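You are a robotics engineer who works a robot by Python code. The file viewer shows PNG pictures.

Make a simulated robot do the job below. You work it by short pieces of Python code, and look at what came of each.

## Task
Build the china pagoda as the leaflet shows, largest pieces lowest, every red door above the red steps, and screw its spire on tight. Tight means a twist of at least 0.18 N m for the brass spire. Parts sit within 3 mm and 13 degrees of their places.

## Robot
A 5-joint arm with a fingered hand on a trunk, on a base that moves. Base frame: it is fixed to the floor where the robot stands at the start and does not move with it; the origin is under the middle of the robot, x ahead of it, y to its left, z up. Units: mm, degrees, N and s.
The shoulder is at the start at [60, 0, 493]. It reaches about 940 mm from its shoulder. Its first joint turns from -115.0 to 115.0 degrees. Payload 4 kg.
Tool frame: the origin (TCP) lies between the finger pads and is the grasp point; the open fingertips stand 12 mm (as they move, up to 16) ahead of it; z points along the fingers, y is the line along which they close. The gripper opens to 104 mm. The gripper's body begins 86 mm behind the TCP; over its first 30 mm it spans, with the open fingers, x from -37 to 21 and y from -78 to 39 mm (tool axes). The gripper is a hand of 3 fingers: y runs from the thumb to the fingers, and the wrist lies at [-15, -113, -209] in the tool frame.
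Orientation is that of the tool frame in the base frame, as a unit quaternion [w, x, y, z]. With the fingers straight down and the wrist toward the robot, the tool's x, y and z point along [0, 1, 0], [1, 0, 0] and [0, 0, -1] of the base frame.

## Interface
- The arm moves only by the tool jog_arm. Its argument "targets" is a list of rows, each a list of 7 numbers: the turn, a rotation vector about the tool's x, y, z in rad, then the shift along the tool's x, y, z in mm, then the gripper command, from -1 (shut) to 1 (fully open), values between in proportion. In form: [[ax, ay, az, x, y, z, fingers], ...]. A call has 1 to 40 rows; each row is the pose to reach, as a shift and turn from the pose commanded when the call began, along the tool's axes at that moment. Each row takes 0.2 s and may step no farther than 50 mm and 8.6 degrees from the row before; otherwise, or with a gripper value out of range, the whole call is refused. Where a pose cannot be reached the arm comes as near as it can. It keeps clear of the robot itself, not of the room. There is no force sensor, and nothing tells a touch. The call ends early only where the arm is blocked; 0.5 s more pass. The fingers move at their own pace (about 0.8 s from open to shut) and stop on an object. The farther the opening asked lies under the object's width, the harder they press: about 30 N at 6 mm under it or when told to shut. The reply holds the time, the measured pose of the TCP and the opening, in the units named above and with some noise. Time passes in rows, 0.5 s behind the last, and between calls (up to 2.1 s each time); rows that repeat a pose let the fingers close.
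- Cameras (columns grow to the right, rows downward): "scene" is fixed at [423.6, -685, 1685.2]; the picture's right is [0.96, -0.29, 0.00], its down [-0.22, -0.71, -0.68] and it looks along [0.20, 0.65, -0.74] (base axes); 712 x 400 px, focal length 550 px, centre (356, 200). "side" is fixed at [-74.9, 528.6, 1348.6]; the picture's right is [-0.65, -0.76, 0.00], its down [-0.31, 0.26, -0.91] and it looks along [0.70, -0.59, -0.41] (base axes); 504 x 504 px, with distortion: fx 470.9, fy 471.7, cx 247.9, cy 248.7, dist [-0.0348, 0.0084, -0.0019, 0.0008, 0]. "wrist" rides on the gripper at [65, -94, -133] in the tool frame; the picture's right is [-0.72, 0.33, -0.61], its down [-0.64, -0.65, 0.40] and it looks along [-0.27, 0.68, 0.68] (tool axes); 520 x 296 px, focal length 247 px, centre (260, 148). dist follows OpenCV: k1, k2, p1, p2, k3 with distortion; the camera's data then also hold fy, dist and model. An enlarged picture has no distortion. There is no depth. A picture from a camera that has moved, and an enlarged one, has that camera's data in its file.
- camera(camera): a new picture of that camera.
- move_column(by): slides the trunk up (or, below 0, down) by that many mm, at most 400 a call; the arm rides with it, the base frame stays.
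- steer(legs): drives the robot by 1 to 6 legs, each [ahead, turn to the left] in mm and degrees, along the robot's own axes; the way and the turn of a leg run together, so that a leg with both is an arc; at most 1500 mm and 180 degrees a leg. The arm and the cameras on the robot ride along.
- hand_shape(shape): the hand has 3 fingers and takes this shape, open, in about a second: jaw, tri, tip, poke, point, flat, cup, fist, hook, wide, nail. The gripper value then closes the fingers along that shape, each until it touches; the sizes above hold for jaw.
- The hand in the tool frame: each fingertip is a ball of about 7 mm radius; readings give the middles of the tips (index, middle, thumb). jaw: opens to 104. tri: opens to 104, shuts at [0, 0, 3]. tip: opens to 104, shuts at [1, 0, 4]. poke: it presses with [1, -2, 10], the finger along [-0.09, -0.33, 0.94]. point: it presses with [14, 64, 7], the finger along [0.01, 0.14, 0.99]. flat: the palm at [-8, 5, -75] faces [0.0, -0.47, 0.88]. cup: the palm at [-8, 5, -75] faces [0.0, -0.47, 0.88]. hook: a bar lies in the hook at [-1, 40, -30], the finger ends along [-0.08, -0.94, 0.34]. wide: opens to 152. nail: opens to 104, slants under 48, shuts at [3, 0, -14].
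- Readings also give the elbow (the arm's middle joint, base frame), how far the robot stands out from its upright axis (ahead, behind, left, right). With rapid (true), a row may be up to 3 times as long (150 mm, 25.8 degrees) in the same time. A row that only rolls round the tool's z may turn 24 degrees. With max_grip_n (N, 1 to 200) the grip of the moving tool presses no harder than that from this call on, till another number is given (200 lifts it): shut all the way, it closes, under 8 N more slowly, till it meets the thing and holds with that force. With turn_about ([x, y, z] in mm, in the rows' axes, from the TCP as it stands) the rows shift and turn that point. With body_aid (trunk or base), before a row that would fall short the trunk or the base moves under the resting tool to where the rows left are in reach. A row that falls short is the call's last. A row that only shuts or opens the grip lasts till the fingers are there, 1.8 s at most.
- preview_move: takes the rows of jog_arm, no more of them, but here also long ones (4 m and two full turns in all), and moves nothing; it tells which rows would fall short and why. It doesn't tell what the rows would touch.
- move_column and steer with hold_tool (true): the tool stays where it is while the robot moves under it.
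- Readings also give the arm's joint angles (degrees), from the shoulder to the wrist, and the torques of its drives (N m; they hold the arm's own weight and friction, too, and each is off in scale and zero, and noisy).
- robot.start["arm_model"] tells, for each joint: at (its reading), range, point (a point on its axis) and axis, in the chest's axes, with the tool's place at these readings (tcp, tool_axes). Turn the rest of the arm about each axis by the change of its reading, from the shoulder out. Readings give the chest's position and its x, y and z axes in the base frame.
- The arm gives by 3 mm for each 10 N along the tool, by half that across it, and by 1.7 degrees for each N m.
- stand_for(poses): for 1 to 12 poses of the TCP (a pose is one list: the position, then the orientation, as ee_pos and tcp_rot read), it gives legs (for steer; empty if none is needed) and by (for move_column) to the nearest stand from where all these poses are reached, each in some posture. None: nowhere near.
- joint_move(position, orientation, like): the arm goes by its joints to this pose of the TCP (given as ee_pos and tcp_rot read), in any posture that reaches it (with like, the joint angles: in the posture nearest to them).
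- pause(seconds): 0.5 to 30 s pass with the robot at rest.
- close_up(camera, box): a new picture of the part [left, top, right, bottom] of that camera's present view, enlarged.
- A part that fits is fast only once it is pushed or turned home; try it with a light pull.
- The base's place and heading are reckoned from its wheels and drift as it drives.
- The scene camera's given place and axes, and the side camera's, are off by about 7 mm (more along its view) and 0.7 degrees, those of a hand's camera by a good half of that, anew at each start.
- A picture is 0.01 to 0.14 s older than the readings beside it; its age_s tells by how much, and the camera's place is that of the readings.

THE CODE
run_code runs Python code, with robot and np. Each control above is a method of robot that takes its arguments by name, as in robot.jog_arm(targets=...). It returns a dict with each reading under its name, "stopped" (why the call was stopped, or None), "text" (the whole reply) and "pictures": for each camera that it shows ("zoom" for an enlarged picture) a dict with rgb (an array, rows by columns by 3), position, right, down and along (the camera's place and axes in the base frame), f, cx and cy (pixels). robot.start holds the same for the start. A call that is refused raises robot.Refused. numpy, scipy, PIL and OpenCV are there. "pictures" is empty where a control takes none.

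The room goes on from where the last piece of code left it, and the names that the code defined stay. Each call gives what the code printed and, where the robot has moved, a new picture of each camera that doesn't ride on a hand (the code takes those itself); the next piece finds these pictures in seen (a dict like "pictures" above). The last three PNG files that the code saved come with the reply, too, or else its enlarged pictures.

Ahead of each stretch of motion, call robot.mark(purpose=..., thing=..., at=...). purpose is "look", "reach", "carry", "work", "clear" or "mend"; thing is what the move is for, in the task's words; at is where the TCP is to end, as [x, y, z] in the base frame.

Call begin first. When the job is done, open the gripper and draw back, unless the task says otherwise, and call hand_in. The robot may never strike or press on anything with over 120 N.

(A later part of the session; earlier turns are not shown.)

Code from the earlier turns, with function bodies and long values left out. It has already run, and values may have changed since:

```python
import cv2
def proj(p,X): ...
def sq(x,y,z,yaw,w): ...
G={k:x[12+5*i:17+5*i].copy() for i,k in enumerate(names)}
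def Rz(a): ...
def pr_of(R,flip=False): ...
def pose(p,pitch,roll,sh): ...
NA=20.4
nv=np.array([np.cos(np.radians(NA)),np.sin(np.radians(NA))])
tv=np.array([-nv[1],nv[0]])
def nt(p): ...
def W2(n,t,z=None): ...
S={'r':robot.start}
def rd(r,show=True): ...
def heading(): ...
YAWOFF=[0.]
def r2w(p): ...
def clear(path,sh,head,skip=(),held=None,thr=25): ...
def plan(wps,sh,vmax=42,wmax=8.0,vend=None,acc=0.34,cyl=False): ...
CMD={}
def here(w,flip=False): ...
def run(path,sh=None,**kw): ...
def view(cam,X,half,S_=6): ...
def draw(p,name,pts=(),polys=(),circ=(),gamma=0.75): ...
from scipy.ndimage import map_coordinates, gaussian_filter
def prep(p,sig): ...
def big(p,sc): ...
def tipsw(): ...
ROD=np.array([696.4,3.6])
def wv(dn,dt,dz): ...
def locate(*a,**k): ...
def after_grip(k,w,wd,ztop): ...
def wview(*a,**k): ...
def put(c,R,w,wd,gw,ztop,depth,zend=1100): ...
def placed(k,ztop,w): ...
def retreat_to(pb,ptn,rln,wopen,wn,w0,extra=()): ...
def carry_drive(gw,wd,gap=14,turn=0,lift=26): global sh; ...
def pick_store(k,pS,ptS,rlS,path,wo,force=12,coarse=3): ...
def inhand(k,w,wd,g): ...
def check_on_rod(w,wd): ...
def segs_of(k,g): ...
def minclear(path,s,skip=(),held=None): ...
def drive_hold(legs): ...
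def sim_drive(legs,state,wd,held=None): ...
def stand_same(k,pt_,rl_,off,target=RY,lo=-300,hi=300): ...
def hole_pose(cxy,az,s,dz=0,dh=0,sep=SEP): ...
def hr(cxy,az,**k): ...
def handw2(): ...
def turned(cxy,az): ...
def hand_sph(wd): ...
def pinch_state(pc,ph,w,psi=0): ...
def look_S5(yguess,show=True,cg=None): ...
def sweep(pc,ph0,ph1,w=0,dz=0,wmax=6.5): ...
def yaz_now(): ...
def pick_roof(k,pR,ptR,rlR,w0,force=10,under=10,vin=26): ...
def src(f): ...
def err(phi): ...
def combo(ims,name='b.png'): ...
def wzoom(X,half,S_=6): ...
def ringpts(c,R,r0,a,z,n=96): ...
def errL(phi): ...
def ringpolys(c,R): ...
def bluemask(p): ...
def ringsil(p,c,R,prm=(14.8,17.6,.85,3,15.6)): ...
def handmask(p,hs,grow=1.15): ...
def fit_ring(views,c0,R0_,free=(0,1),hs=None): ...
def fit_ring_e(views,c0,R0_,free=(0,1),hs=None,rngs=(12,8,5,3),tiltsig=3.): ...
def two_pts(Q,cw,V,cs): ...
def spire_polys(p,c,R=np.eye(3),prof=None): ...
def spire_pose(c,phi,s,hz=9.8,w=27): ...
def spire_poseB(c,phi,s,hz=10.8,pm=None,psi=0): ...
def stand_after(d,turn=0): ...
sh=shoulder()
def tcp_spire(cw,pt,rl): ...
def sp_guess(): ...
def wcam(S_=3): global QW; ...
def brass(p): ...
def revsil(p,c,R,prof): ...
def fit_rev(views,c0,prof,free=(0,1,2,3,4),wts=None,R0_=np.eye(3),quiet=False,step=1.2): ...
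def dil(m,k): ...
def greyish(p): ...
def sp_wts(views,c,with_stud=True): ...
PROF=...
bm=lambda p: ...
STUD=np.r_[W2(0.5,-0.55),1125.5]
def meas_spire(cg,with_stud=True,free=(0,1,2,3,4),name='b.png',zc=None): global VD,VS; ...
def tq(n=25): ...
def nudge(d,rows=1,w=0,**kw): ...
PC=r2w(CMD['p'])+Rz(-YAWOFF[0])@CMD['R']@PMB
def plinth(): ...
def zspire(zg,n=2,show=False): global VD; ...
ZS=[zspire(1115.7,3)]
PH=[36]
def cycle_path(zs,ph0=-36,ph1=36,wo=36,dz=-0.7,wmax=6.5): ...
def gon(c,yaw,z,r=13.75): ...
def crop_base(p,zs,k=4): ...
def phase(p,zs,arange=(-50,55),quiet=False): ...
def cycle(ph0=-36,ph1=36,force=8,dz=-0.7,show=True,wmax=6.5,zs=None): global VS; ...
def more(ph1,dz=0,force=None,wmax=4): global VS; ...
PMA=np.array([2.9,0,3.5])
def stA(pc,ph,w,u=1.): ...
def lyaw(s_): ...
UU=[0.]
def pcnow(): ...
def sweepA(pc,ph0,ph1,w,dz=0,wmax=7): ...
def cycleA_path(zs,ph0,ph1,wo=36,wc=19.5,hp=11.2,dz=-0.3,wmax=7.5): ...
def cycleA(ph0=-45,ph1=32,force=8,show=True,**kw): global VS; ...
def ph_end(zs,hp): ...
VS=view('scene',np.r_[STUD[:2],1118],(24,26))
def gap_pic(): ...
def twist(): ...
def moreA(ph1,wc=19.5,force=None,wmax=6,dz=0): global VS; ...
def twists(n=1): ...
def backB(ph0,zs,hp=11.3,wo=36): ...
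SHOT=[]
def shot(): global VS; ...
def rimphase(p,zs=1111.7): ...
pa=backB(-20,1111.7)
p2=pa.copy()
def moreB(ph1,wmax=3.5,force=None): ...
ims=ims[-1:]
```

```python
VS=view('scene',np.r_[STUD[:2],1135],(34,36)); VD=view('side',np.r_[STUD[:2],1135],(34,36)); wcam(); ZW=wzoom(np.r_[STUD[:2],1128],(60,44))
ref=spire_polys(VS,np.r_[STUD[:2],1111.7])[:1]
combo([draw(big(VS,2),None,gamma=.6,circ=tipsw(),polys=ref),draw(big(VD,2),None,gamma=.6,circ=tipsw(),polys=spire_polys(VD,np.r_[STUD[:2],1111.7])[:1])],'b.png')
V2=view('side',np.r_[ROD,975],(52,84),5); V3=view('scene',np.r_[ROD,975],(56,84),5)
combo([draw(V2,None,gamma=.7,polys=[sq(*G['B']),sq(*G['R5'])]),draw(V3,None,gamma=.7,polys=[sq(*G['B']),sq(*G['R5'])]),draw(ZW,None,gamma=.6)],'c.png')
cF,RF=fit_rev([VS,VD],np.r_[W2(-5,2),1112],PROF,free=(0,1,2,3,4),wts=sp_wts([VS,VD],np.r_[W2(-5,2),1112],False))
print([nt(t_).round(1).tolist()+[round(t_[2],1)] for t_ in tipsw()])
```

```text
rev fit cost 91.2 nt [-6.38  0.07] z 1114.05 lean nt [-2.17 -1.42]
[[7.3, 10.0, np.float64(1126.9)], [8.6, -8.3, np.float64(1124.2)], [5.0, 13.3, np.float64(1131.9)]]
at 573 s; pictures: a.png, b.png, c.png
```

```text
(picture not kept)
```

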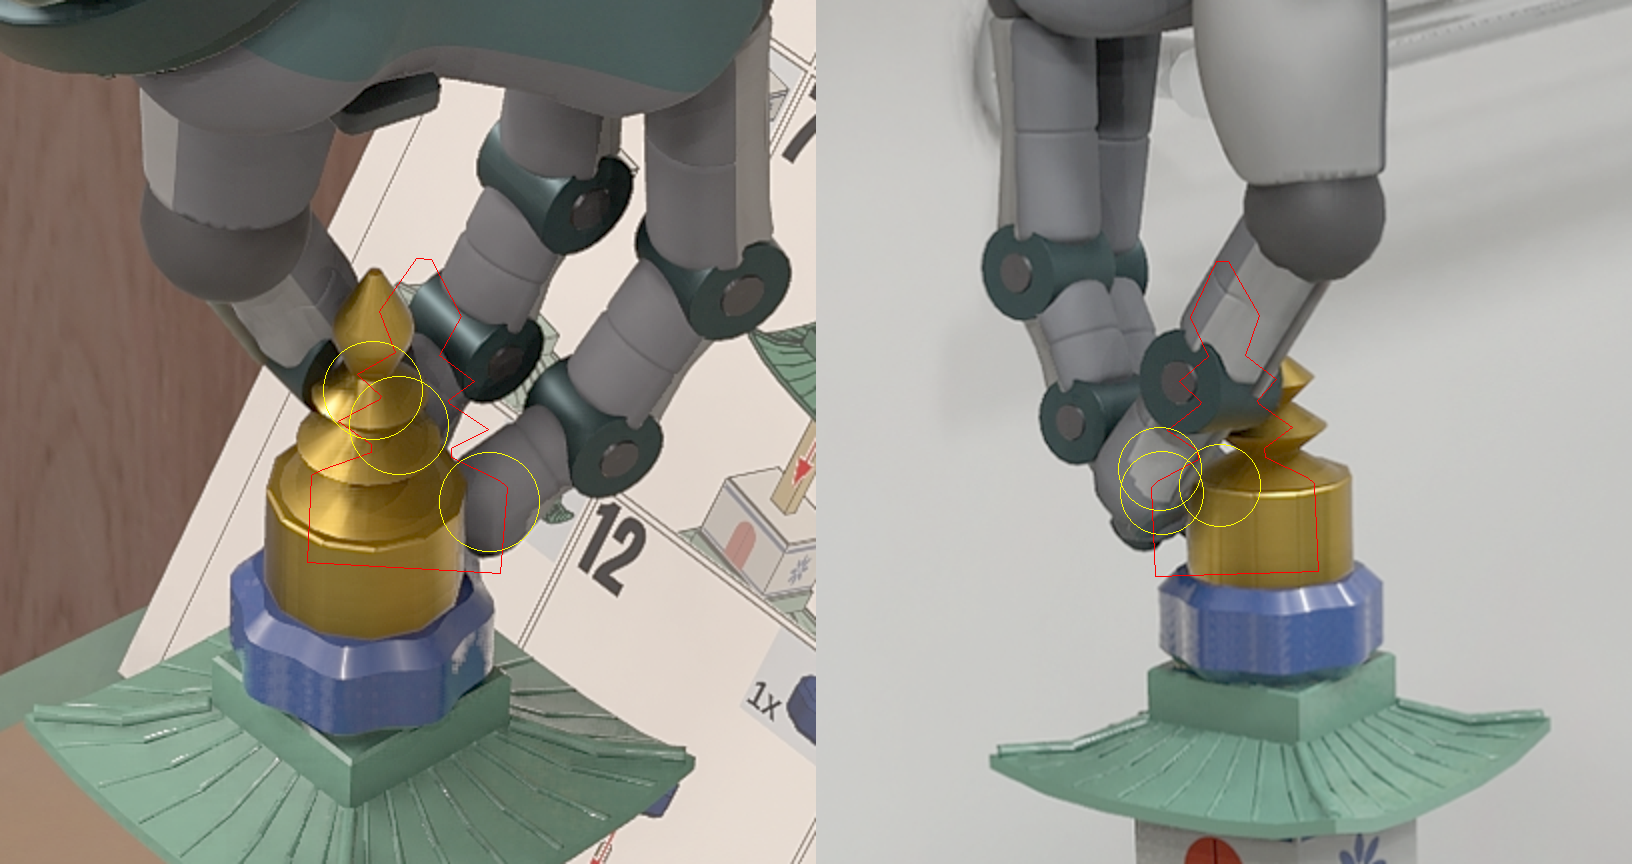

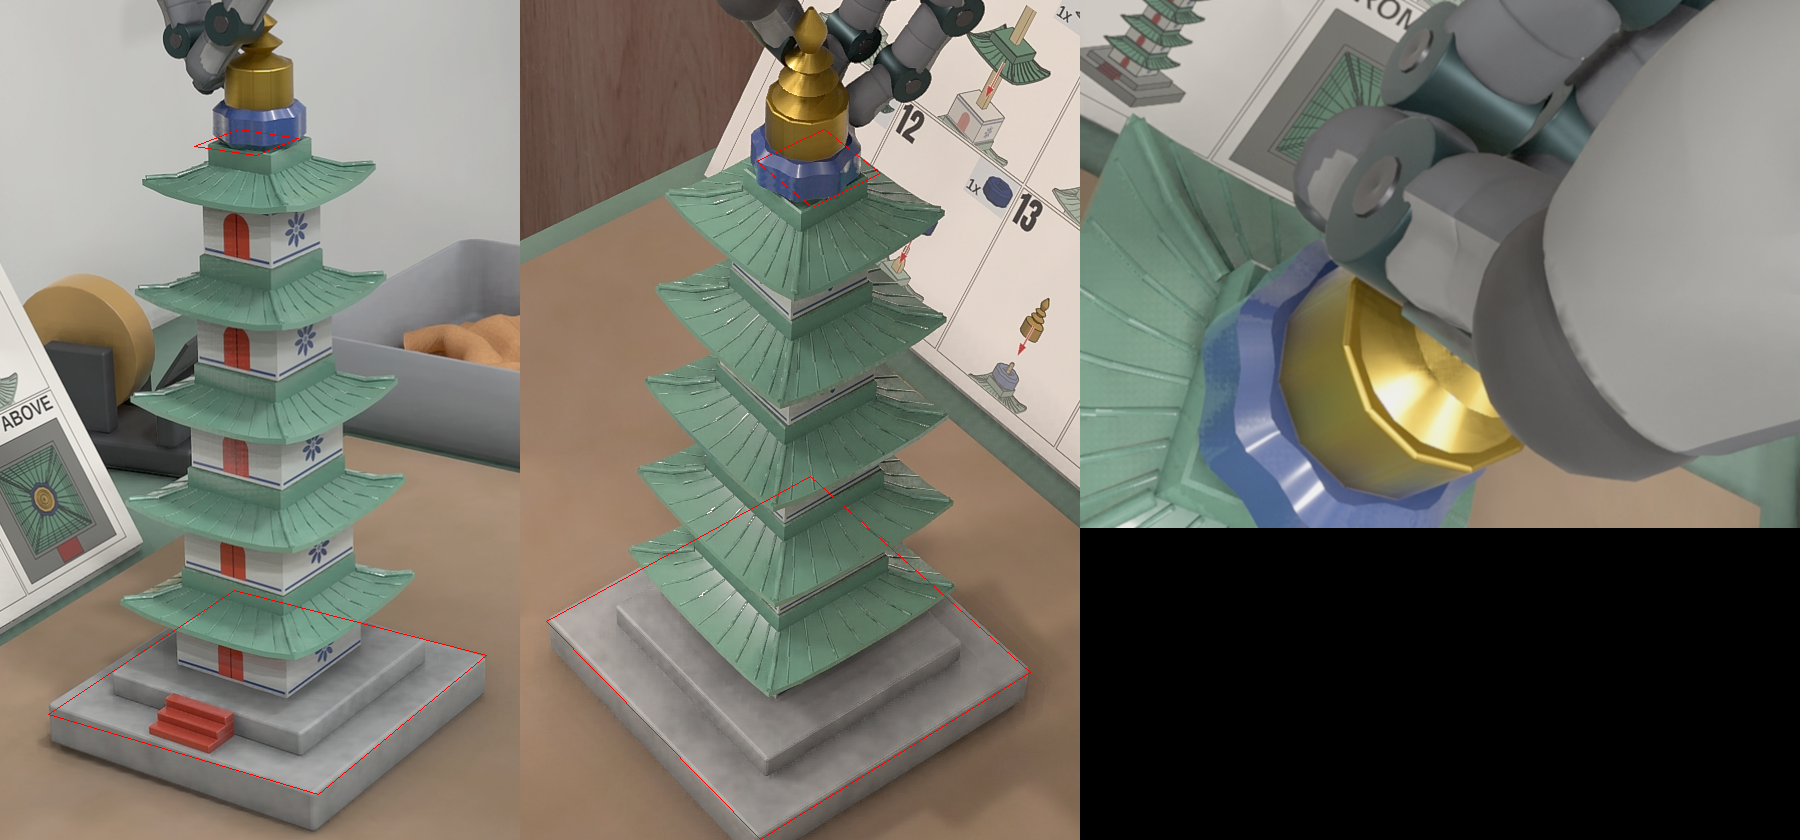

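```python
p0=CMD['p'].copy(); _,pt_,rl_=pr_of(CMD['R'])
steps=[(1.5,.5),(3,1),(4.5,2),(6,3),(7.5,4),(9,5.5),(10.5,8),(12,11),(13,15),(14,19),(14,21)]
path=np.array([[*(p0+wv(a,b,0)),pt_,rl_,0] for a,b in steps])
robot.mark(purpose='mend',thing='spire',at=[float(v) for v in path[-1,:3]])
run(path); print(S['r']['fingertips']); wcam()
VS=view('scene',np.r_[STUD[:2],1135],(34,36)); VD=view('side',np.r_[STUD[:2],1135],(34,36))
combo([draw(big(VS,2),None,gamma=.6,circ=tipsw(),polys=ref),draw(big(VD,2),None,gamma=.6,circ=tipsw(),polys=spire_polys(VD,np.r_[STUD[:2],1111.7])[:1])],'b.png'); plinth()
print([nt(t_).round(1).tolist()+[round(t_[2],1)] for t_ in tipsw()])
```

```text
t 576.1 stop None ee [707.7, 40.3, 1127.9] w 0.5 q [-92.4, 21.2, 91.1, 30.2, 9.9] tq [-0.29, -16.14, -10.38, -0.62, 0.04] base [125.6, -157.5, -70.0] chest z 1133.9
[[7.5, 5.4, 3.8], [-9.7, 0.0, 0.0], [7.2, 2.9, -2.5]]
plinth moved [0.8  0.72] -0.77
[[21.3, 31.9, np.float64(1124.8)], [13.8, 15.2, np.float64(1126.6)], [18.7, 31.2, np.float64(1131.0)]]
at 576 s; pictures: scene, side, b.png
```

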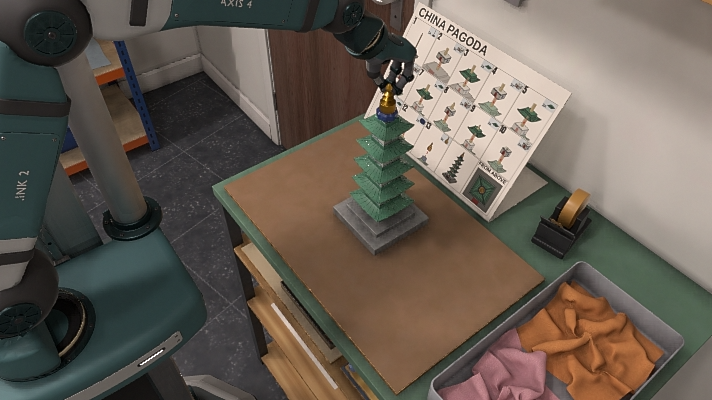

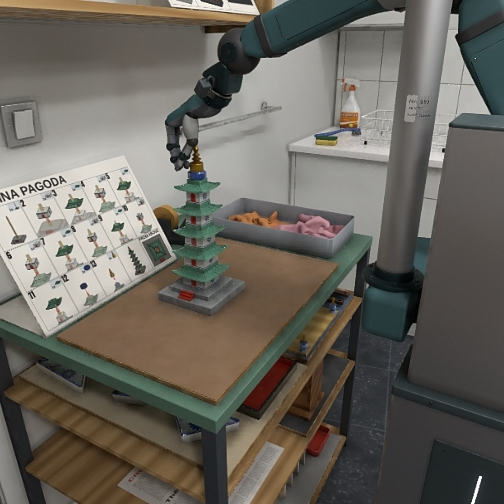

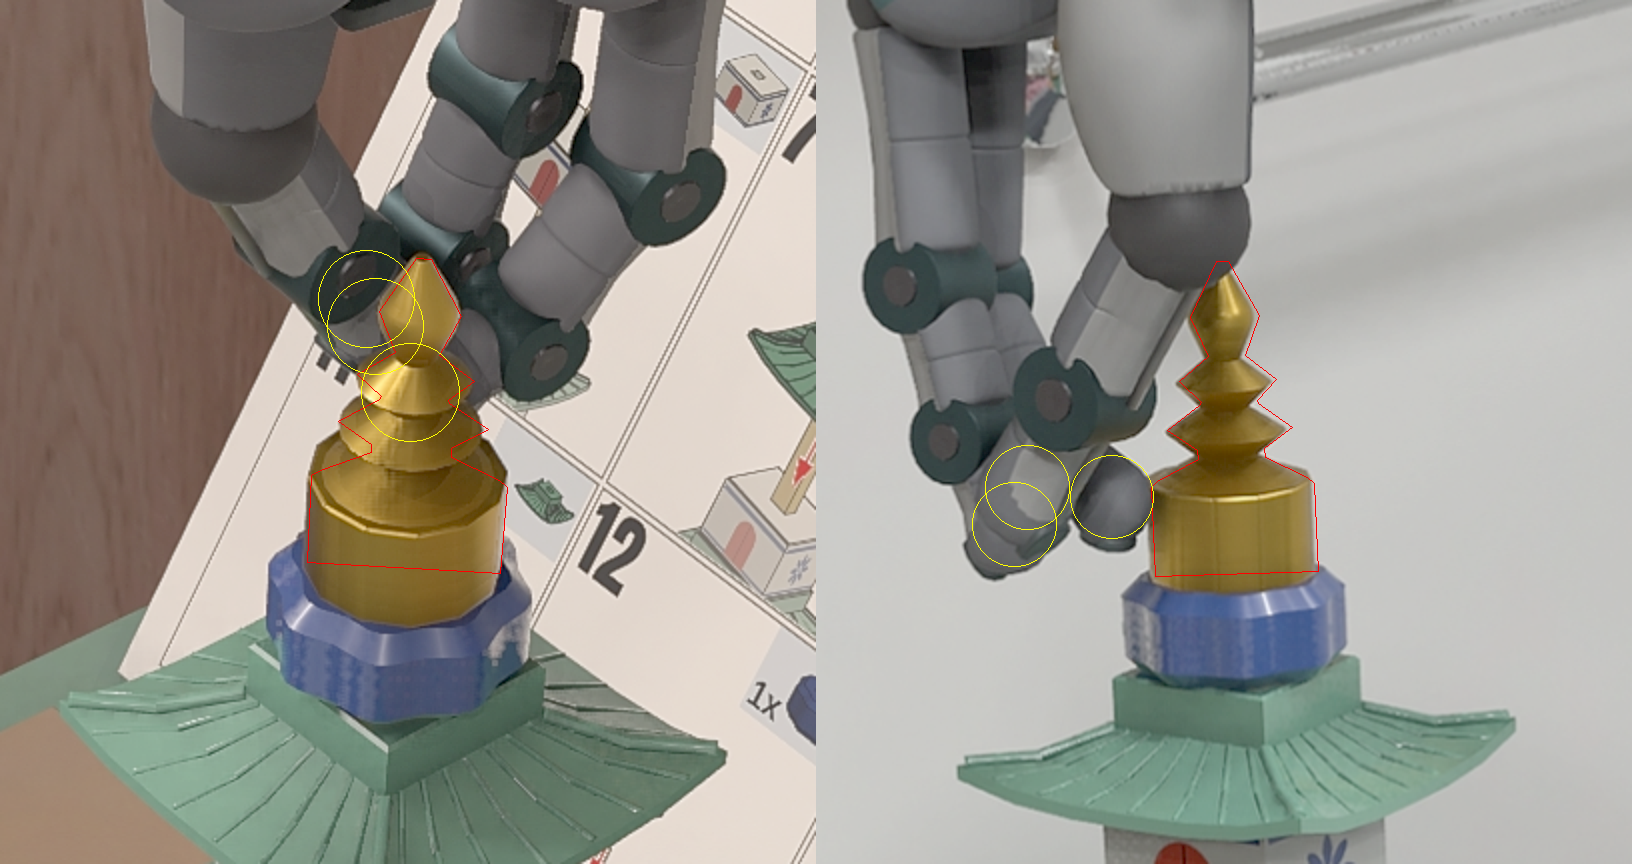

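```python
ims=[shot()]; rimphase(VS); z_=zspire(1111.7,1)
PC[:2]+=0.3*nv[:2]+0.1*tv[:2]
pc=np.r_[PC[:2],1111.7+12.0+1.06]; e_=stA(pc,-8,40); p0=CMD['p'].copy(); _,pt_,rl_=pr_of(CMD['R'])
mid=np.array([*(p0+wv(-11,-4,0)),pt_*.7+e_[3]*.3,rl_*.7+e_[4]*.3,40])
path=np.vstack([here(20),here(40),plan([here(40),[*mid,8],[*e_,8]],sh,wmax=5)])
# clearance of the hand from the spire, as a body of revolution
def spire_gap(path):
    out=[]; zz=np.linspace(0,52,53); rr=np.interp(zz,PROF[:,1],PROF[:,0]); c=np.r_[STUD[:2]+.3*nv[:2]+1.2*tv[:2],1111.7+1.06]
    for s_ in path:
        R=pose(s_[:3],s_[3],s_[4],sh)[0]; H=hand_sph(s_[5]); P=r2w(s_[:3]+H[:,:3]@R.T)-c
        out.append(min(np.min(np.hypot(np.maximum(np.hypot(p[0],p[1])-rr,0),p[2]-zz))-r_ for p,r_ in zip(P,H[:,3])))
    return np.round(out,1)
print(spire_gap(path)); clear(path,sh,heading(),skip=('rod',),thr=15); combo(ims)
```

```text
facet yaw 17.0 (rms 0.13, worst 0.30)
 spire lat -0.51 z 1110.77 (+-0.00) cost 149
[ 6.   9.9 10.7 10.7  8.4  7.2  6.3  6.2]
rows 8 clear {'L': (7.5, 3, 18)}
 q min [-92.  17.  91.  25. -12. 516.] max [-91.  21.  97.  30.  10. 539.]
at 576 s; pictures: b.png
```

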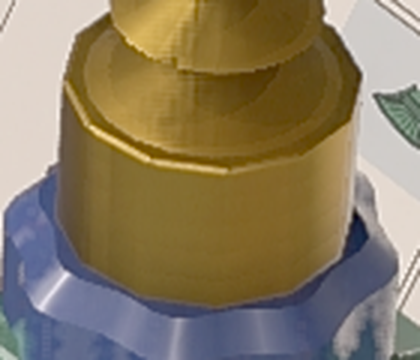

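```python
run(path,max_grip_n=26); PH[0]=-8; UU[0]=1.
robot.mark(purpose='work',thing='spire',at=[float(v) for v in path[-1,:3]])
T0=np.array(S['r']['joint torques'])[[0,1,3,5,6]]
run(np.array([here(17.5)]*3)); print(S['r']['fingertips'])
def tw_phys(n=2):
    T=[np.array(S['r']['joint torques'])[[0,1,3,5,6]]]
    for _ in range(n): rd(robot.pause(seconds=0.5)); T.append(np.array(S['r']['joint torques'])[[0,1,3,5,6]])
    T=np.mean(T,0); _,pt_,rl_=pr_of(CMD['R']); a=np.radians(rl_); kl=(36.9*np.cos(a)-18*np.sin(a))/600; kp=(18*np.cos(a)+36.9*np.sin(a))/235
    e=(T[4]-0.055+kl*(T[0]+.1)+kp*(T[3]+.68))/(np.sin(np.radians(pt_))+kl); print('torques',T.round(2),'twist %.3f'%e); return e
tw_phys(0); ims.append(shot()); rimphase(VS)
run(sweepA(pcnow(),-8,6,17.5,0,3.5)); PH[0]=6; print(S['r']['fingertips']); tw_phys(1); ims.append(shot()); rimphase(VS); plinth(); combo(ims)
```

```text
t 578.8 stop None ee [703.0, 12.8, 1129.8] w 39.2 q [-91.3, 17.5, 96.9, 24.4, -11.9] tq [0.22, -14.32, -11.55, -0.76, 0.12] base [125.6, -157.5, -70.0] chest z 1133.9
t 580.5 stop None ee [703.4, 12.7, 1130.0] w 17.7 q [-91.3, 17.6, 96.9, 24.4, -11.9] tq [-0.35, -14.05, -10.71, -0.5, 0.03] base [125.6, -157.5, -70.0] chest z 1133.9
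[[6.7, 18.4, 3.7], [-11.3, 13.4, 3.9], [-0.1, -20.6, 3.1]]
torques [ -0.35 -14.05 -10.71  -0.5    0.03] twist -0.041
 facet yaw 17.0 (rms 0.64, worst 0.71)
t 582.9 stop None ee [703.1, 11.1, 1129.2] w 19.3 q [-90.0, 18.1, 96.0, 27.3, 9.6] tq [-0.6, -14.04, -10.15, -0.38, 0.18] base [125.6, -157.5, -70.0] chest z 1133.9
[[6.4, 17.0, 3.8], [-10.7, 12.6, 2.2], [-0.8, -19.3, 2.9]]
t 583.4 stop None ee [702.9, 11.0, 1129.4] w 18.6 q [-90.0, 18.0, 96.0, 27.4, 9.5] tq [-0.78, -14.44, -9.82, -0.4, 0.21] base [125.6, -157.5, -70.0] chest z 1133.9
torques [ -0.69 -14.24  -9.98  -0.39   0.2 ] twist 0.164
 facet yaw 14.5 (rms 0.17, worst 0.36)
plinth moved [0.69 0.8 ] -0.83
at 583 s; pictures: scene, side, b.png
```

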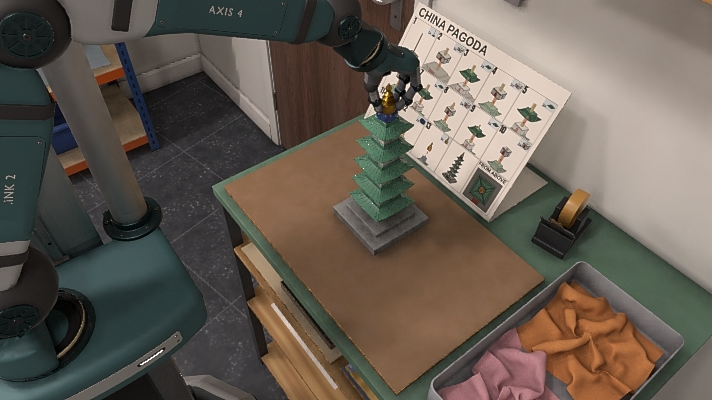

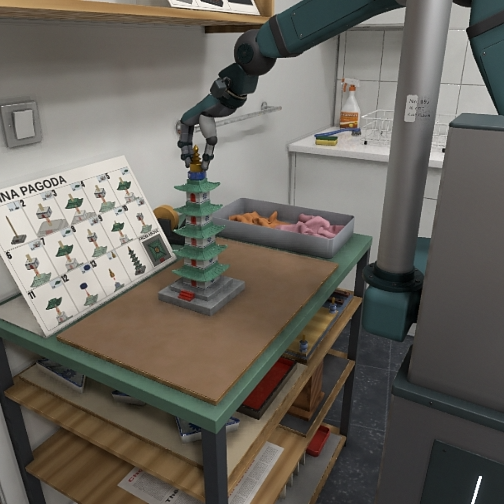

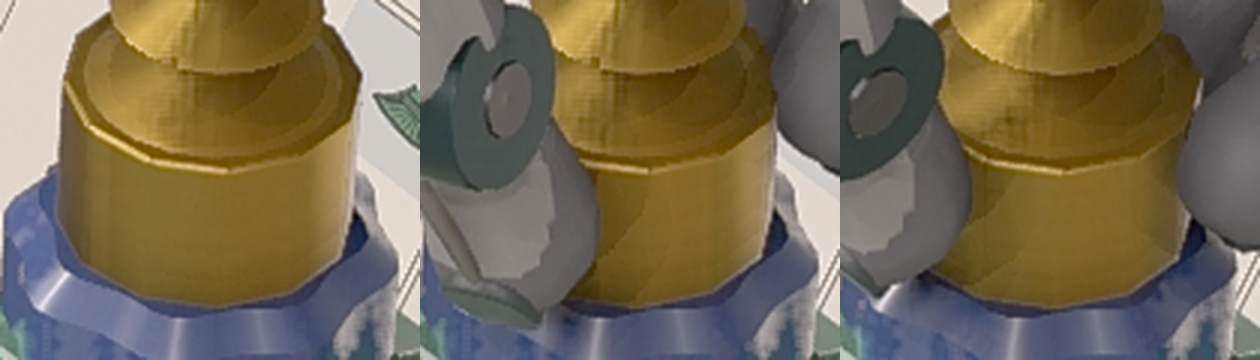

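```python
ims=ims[-1:]
run(sweepA(pcnow(),6,19,17.5,0,3.5)); PH[0]=19; print(S['r']['fingertips']); tw_phys(1); ims.append(shot()); rimphase(VS); plinth(); combo(ims)
```

```text
t 585.3 stop None ee [702.7, 11.3, 1129.5] w 19.3 q [-89.1, 16.4, 99.9, 23.6, 29.8] tq [1.37, -14.21, -8.56, 0.1, 0.02] base [125.6, -157.5, -70.0] chest z 1133.8
[[6.6, 17.2, 3.4], [-11.5, 15.6, 4.6], [0.4, -19.4, 3.0]]
t 585.8 stop None ee [702.9, 10.7, 1129.5] w 18.7 q [-89.0, 16.4, 99.9, 23.6, 29.8] tq [0.61, -13.72, -8.96, 0.02, 0.04] base [125.6, -157.5, -70.0] chest z 1133.9
torques [  0.99 -13.96  -8.76   0.06   0.03] twist 0.154
 facet yaw 14.5 (rms 0.16, worst 0.33)
plinth moved [0.52 0.66] -0.86
at 586 s; pictures: scene, side, b.png
```

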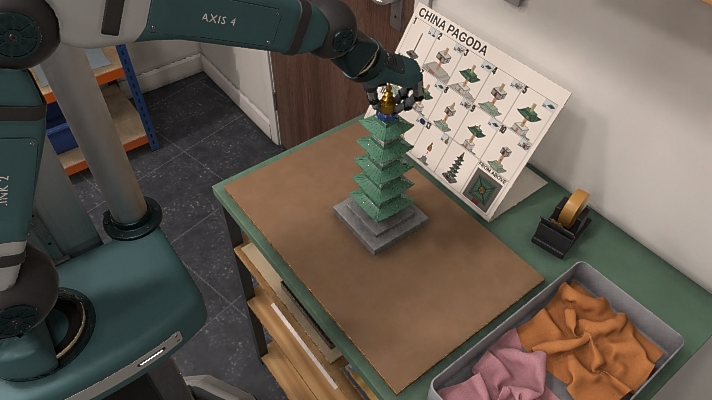

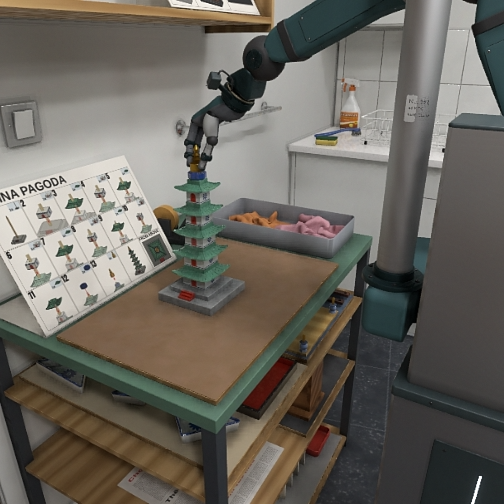

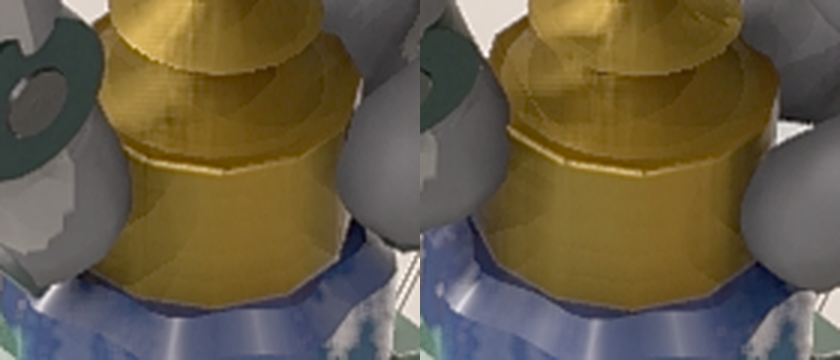

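```python
wcam(); D_=SHOT[-1][1]; D2=SHOT[-2][1]; cS=np.r_[STUD[:2]+.1*nv[:2]+1.0*tv[:2],1111.7]
def cr(p,**k):
    b_=big(p,3); u=proj(b_,cS+[0,0,14]).astype(int); return draw(b_,None,gamma=.6,**k).crop((u[0]-330,u[1]-260,u[0]+330,u[1]+260))
ZW=wzoom(cS+[0,0,12],(50,40))
combo([cr(D_,circ=tipsw(),polys=spire_polys(D_,cS)[1:3]),cr(D2),draw(ZW,None,gamma=.6,circ=tipsw())])
print(tipsw()-cS); print(S['r']['text'])
```

```text
[[ 17.28   3.26  14.07]
 [ 13.87 -13.14   6.95]
 [-19.85   1.08  13.26]]
t: 585.8
ee_pos: [702.9, 10.7, 1129.5]
tcp_rot: [-0.116, 0.725, 0.669, 0.115]
width: 18.7
shape: jaw
fingertips: [[6.6, 17.2, 3.4], [-11.5, 15.6, 4.6], [0.5, -19.5, 2.9]]
joint angles: [-89.0, 16.4, 0.0, 99.9, 0.0, 23.6, 29.8]
joint torques: [0.61, -13.72, 0.26, -8.96, 0.05, 0.02, 0.04]
elbow: [267.7, -173.0, 1449.8]
trunk travel left (down, up): [-646.0, 344.0]
robot x, y, heading: [125.6, -157.5, -70.0]
stands out: [286.0, 286.0, 646.0, 326.0]
chest position: [124.7, -158.3, 1133.9]
chest axes: [[0.3417, -0.9398, 0.0001], [0.9398, 0.3417, -0.0006], [0.0006, 0.0003, 1.0]]
at 586 s; pictures: a.png, b.png
```

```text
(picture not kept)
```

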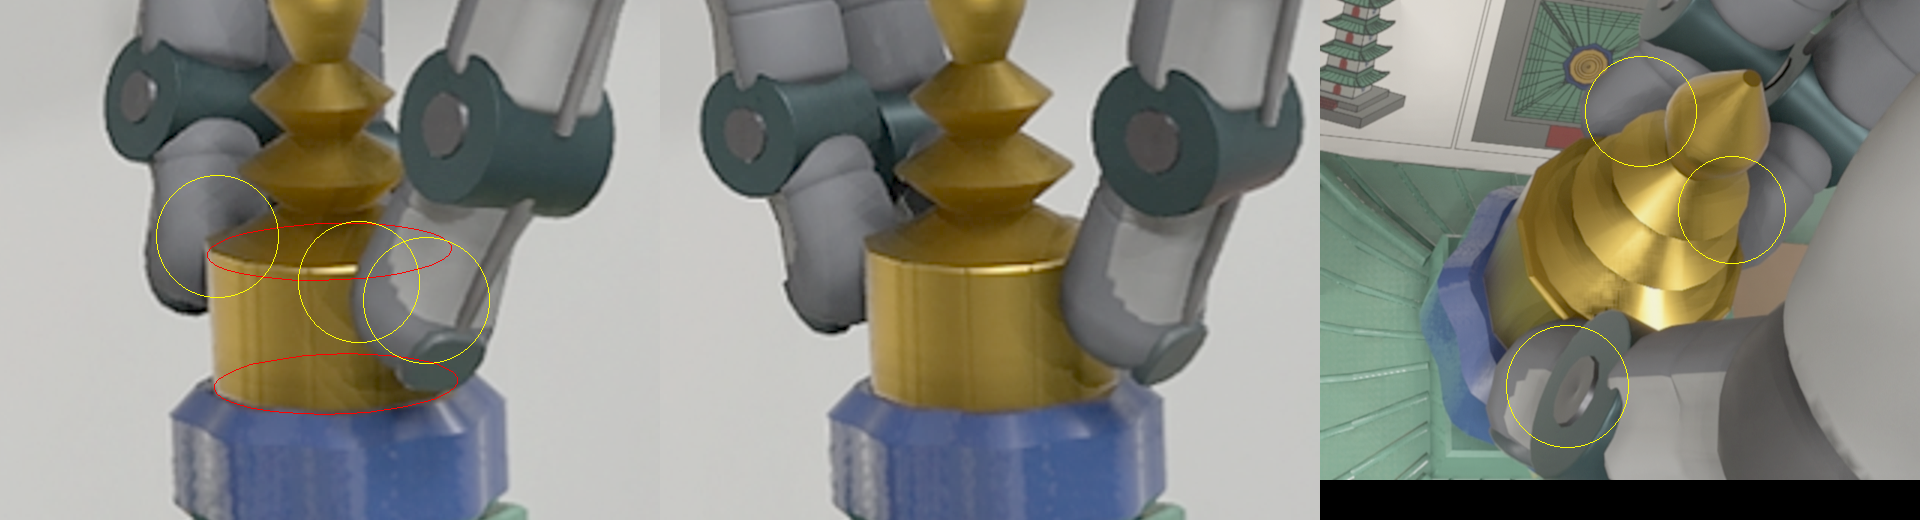

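```python
PMB=np.array([-1.2,0,3.4]); PM=PMB.copy()
pc_now=r2w(CMD['p'])+Rz(-YAWOFF[0])@CMD['R']@PMA; print(pc_now,PC)
pa=backB(-15,1111.7,hp=9.8); pa[-3:,5]=14; p2=pa.copy(); p2[:,5]=np.maximum(p2[:,5],22); clear(p2,sh,heading(),skip=('rod',),thr=20); print(spire_gap(pa[:-3]))
run(pa[:-3],max_grip_n=32); PH[0]=-15; UU[0]=0.; tw_phys(0); ims=[shot()]; rimphase(VS)
run(pa[-3:]); print(S['r']['fingertips']); tw_phys(0)
def stepB(ph1,w=14):
    y0=yaz_now(); run(sweep(pcnow(),PH[0],ph1,w,0,3.5)); PH[0]=ph1; print(S['r']['fingertips'],'hand turned %.1f'%(y0-yaz_now()))
    e=tw_phys(0); ims.append(shot()); rimphase(VS); return e
stepB(-3); plinth(); combo(ims+[cr(SHOT[-1][1]).resize((457,360))])
```

```text
[ 696.61    5.77 1124.76] [ 696.62    5.77 1126.56]
rows 14 clear {'R5': (17.4, 11, 0), 'L': (1.5, 0, 9)}
 q min [-92.  16.  94.  23. -24. 503.] max [-89.  19. 100.  30.  30. 530.]
[4.4 4.5 4.8 4.7 4.6 4.5 4.4 4.3 4.1 4.1 4.1]
t 589.1 stop None ee [699.7, 15.6, 1127.7] w 35.4 q [-92.6, 18.3, 95.6, 26.7, -24.0] tq [-0.18, -14.28, -11.5, -0.89, 0.01] base [125.6, -157.5, -70.0] chest z 1133.9
torques [ -0.18 -14.28 -11.5   -0.89   0.01] twist -0.062
 facet yaw 15.5 (rms 0.16, worst 0.35)
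t 590.6 stop None ee [699.7, 15.2, 1127.5] w 17.9 q [-92.5, 18.3, 95.6, 26.6, -24.0] tq [-0.99, -15.25, -12.44, -1.17, 0.02] base [125.6, -157.5, -70.0] chest z 1133.9
[[5.8, 14.8, 4.1], [-12.5, 16.0, 4.2], [-0.2, -17.8, 3.6]]
torques [ -0.99 -15.25 -12.44  -1.17   0.02] twist -0.118
t 593.1 stop None ee [701.0, 15.3, 1127.8] w 18.2 q [-91.3, 19.3, 93.5, 30.2, -5.4] tq [1.63, -17.72, -13.69, -1.18, 0.21] base [125.6, -157.5, -70.0] chest z 1133.8
[[7.6, 15.3, 3.1], [-11.2, 15.9, 4.8], [-1.8, -17.7, 3.4]] hand turned 16.2
torques [  1.63 -17.72 -13.69  -1.18   0.21] twist 0.272
 facet yaw 14.5 (rms 0.17, worst 0.37)
plinth moved [0.58 0.64] -0.94
at 593 s; pictures: scene, side, b.png
```

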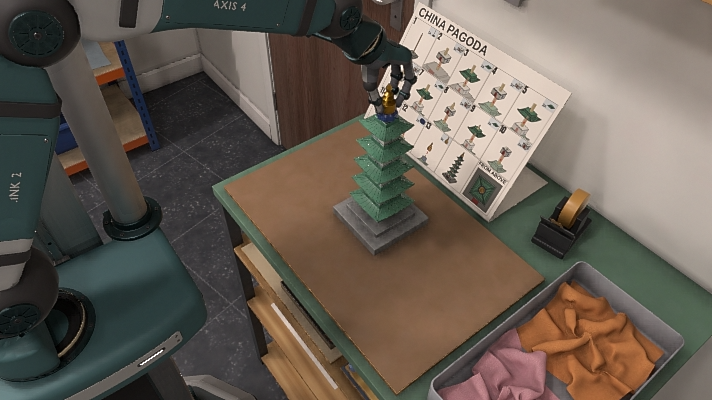

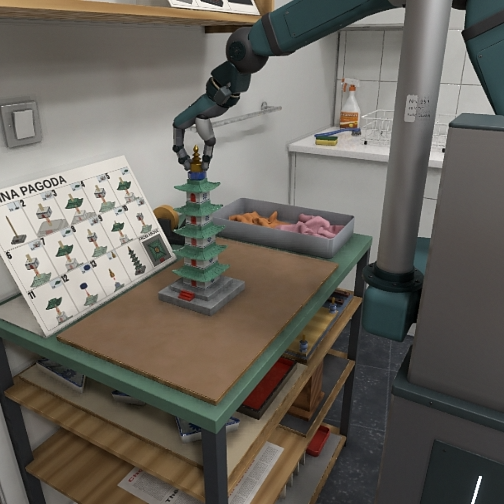

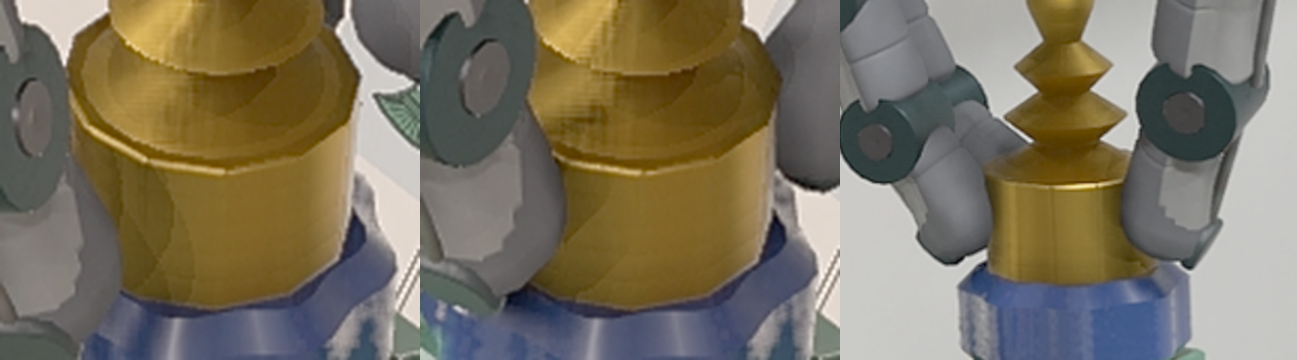

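```python
ims=ims[-1:]; stepB(3); rd(robot.pause(seconds=0.5)); tw_phys(0); plinth(); combo(ims+[cr(SHOT[-1][1]).resize((457,360))])
```

```text
t 594.4 stop None ee [701.1, 14.6, 1127.1] w 18.2 q [-90.7, 18.9, 94.5, 29.4, 4.6] tq [1.27, -16.8, -12.17, -0.74, 0.33] base [125.6, -157.5, -70.0] chest z 1133.9
[[7.2, 15.2, 4.0], [-11.5, 15.7, 2.6], [-0.2, -18.2, 3.5]] hand turned 8.6
torques [  1.27 -16.8  -12.17  -0.74   0.33] twist 0.409
 facet yaw 5.0 (rms 0.14, worst 0.32)
t 594.9 stop None ee [701.1, 14.6, 1127.1] w 18.2 q [-90.7, 18.9, 94.5, 29.3, 4.6] tq [0.76, -16.5, -12.33, -0.81, 0.31] base [125.6, -157.5, -70.0] chest z 1133.9
torques [  0.76 -16.5  -12.33  -0.81   0.31] twist 0.343
plinth moved [0.57 0.62] -0.98
at 595 s; pictures: scene, side, b.png
```

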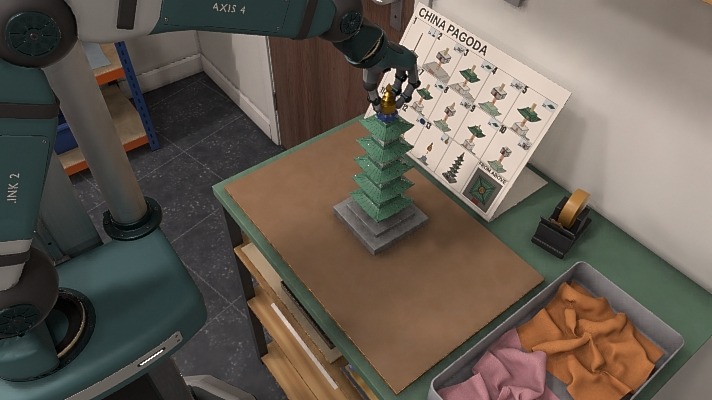

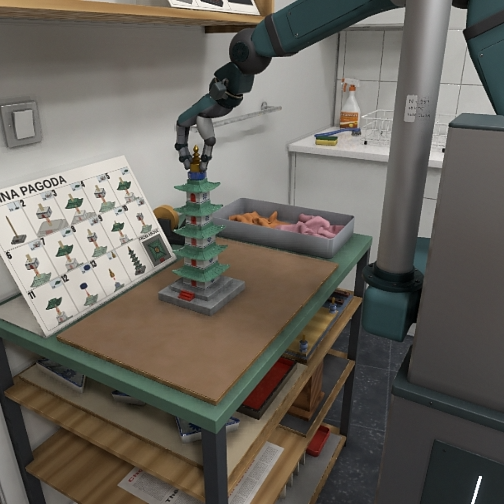

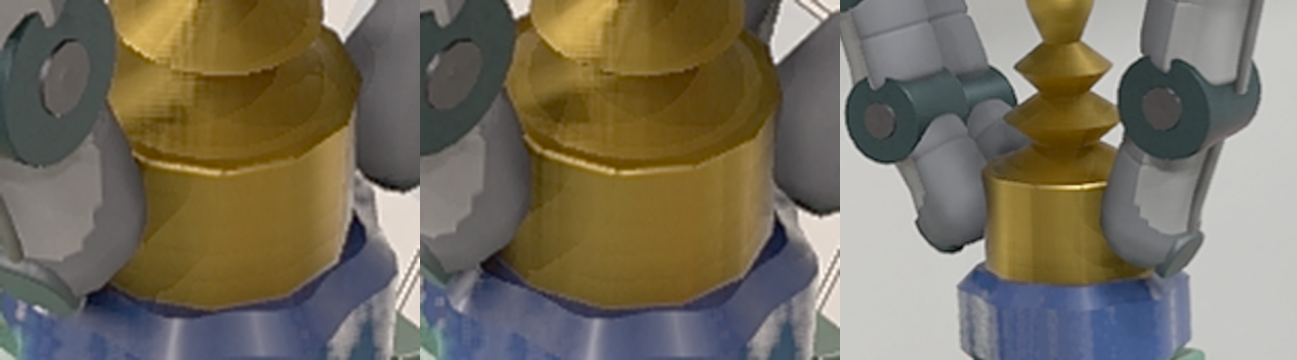

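```python
ims=ims[-1:]; y_=rimphase(VS); e=stepB(9); f=S['r']['fingertips']
if abs(f[2][0])<3 and S['r']['width']>16 and e<0.5: e=stepB(15)
plinth(); combo(ims+[cr(SHOT[-1][1]).resize((457,360))])
```

```text
facet yaw 5.0 (rms 0.14, worst 0.32)
t 595.9 stop None ee [701.6, 14.2, 1127.3] w 18.2 q [-90.1, 18.1, 96.1, 27.6, 14.2] tq [1.46, -17.97, -13.56, -1.29, 0.38] base [125.6, -157.5, -70.0] chest z 1133.8
[[7.2, 15.2, 4.0], [-11.5, 15.7, 2.6], [0.7, -18.1, 2.6]] hand turned 8.3
torques [  1.46 -17.97 -13.56  -1.29   0.38] twist 0.400
 facet yaw 26.0 (rms 0.13, worst 0.25)
t 597.1 stop None ee [703.0, 15.8, 1130.5] w 13.7 q [-89.6, 17.2, 98.1, 24.8, 23.9] tq [5.09, -12.71, -7.13, 0.73, -0.38] base [125.6, -157.5, -70.0] chest z 1133.5
[[6.2, 7.8, 2.9], [-12.1, 14.4, 2.8], [11.1, -2.3, -2.1]] hand turned 7.7
torques [  5.09 -12.71  -7.13   0.73  -0.38] twist -0.022
 facet yaw 28.0 (rms 0.12, worst 0.19)
plinth moved [ 0.02 -0.14] -1.09
at 597 s; pictures: scene, side, b.png
```

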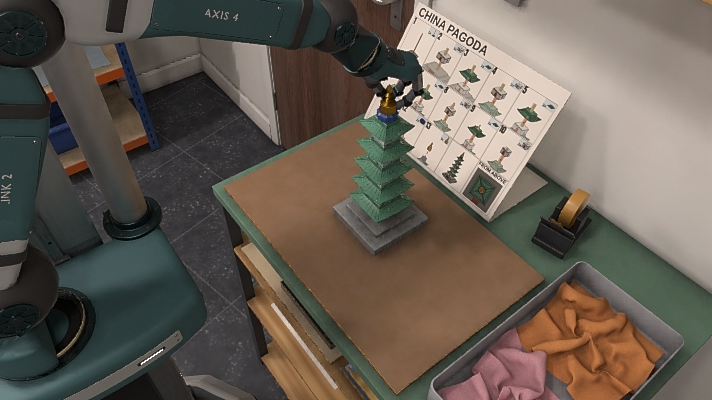

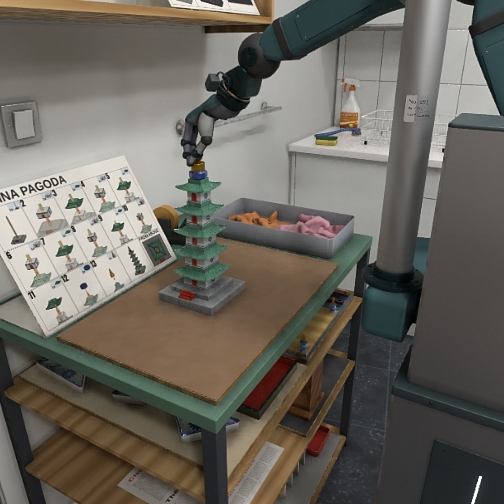

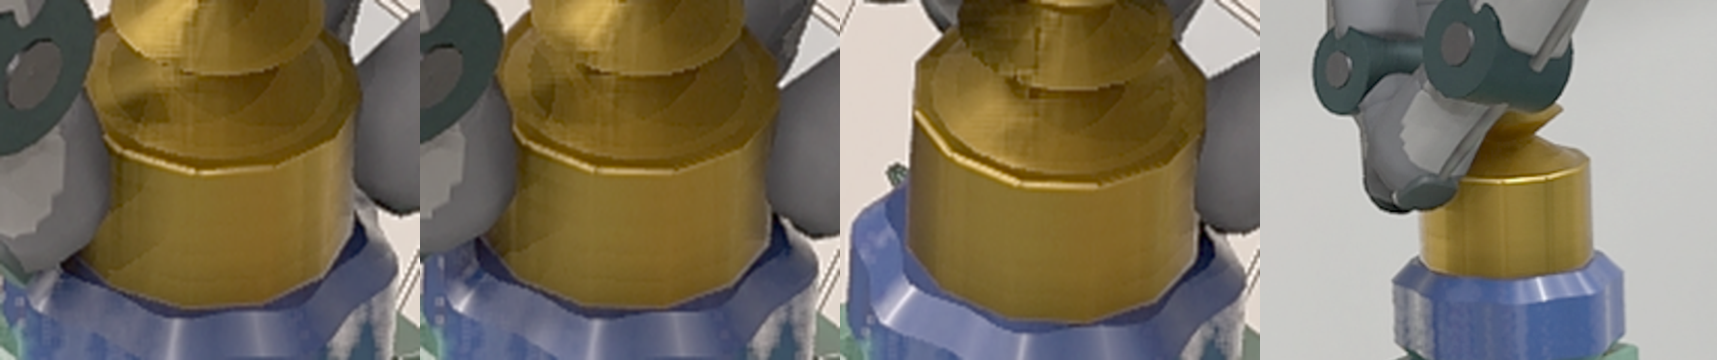

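```python
VS=view('scene',np.r_[STUD[:2],1135],(34,36)); VD=view('side',np.r_[STUD[:2],1135],(34,36)); wcam()
combo([draw(big(VS,2),None,gamma=.6,circ=tipsw(),polys=spire_polys(VS,cS)[:1]),draw(big(VD,2),None,gamma=.6,circ=tipsw(),polys=spire_polys(VD,cS)[:1])],'b.png')
cg=np.r_[W2(-2,-1),1112.5]; cF,RF=fit_rev([VS,VD],cg,PROF,free=(0,1,2),wts=sp_wts([VS,VD],cg,False))
print([nt(t_).round(1).tolist()+[round(float(t_[2]),1)] for t_ in tipsw()], yaz_now()-NA)
```

```text
rev fit cost 205.4 nt [-0.68 -2.99] z 1112.98 lean nt [0. 0.]
[[10.8, 5.7, 1125.0], [10.6, -13.1, 1120.1], [2.5, 12.5, 1131.2]] -20.86744330737142
at 597 s; pictures: b.png
```

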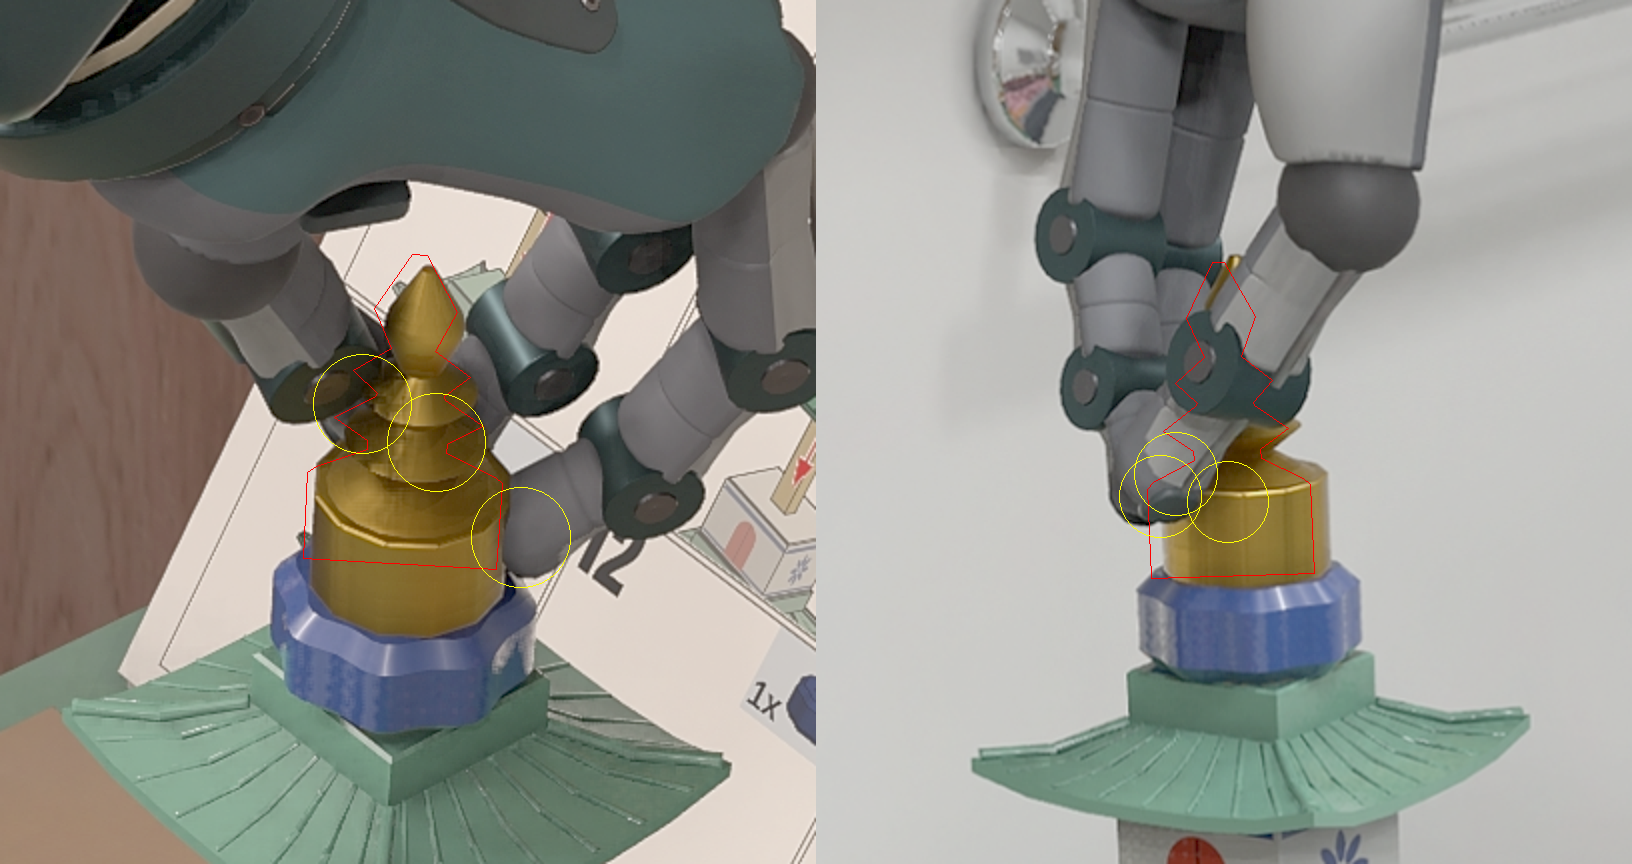

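```python
p0=CMD['p'].copy(); _,pt_,rl_=pr_of(CMD['R'])
steps=[(1.5,1.2),(3,2.4),(4.5,3.8),(6.5,5.5),(9,7.5),(12,11),(14,15),(16,20),(16,23)]
path=np.array([[*(p0+wv(a,b,0)),pt_,rl_,14] for a,b in steps])
robot.mark(purpose='mend',thing='spire',at=[float(v) for v in path[-1,:3]])
run(path); print(S['r']['fingertips']); wcam()
ims=[shot()]; rimphase(VS); plinth()
VS2=view('scene',np.r_[STUD[:2],1135],(34,36)); VD=view('side',np.r_[STUD[:2],1135],(34,36))
combo([draw(VS2,None,gamma=.6,circ=tipsw(),polys=spire_polys(VS2,cS)[:1]),draw(VD,None,gamma=.6,circ=tipsw(),polys=spire_polys(VD,cS)[:1])]+ims,'b.png')
print([nt(t_).round(1).tolist()+[round(float(t_[2]),1)] for t_ in tipsw()])
```

```text
t 599.7 stop None ee [707.6, 40.8, 1128.4] w 14.6 q [-91.7, 19.8, 94.7, 26.0, 24.0] tq [0.15, -15.53, -11.04, -0.84, 0.04] base [125.6, -157.5, -70.0] chest z 1133.8
[[6.1, 14.0, 3.1], [-10.5, 14.6, 4.1], [-1.3, -15.4, 3.9]]
 facet yaw 22.0 (rms 0.12, worst 0.28)
plinth moved [-0.64  0.38] -0.59
[[32.5, 27.1, 1124.7], [28.0, 12.0, 1119.3], [2.4, 30.0, 1122.1]]
at 600 s; pictures: scene, side, b.png
```

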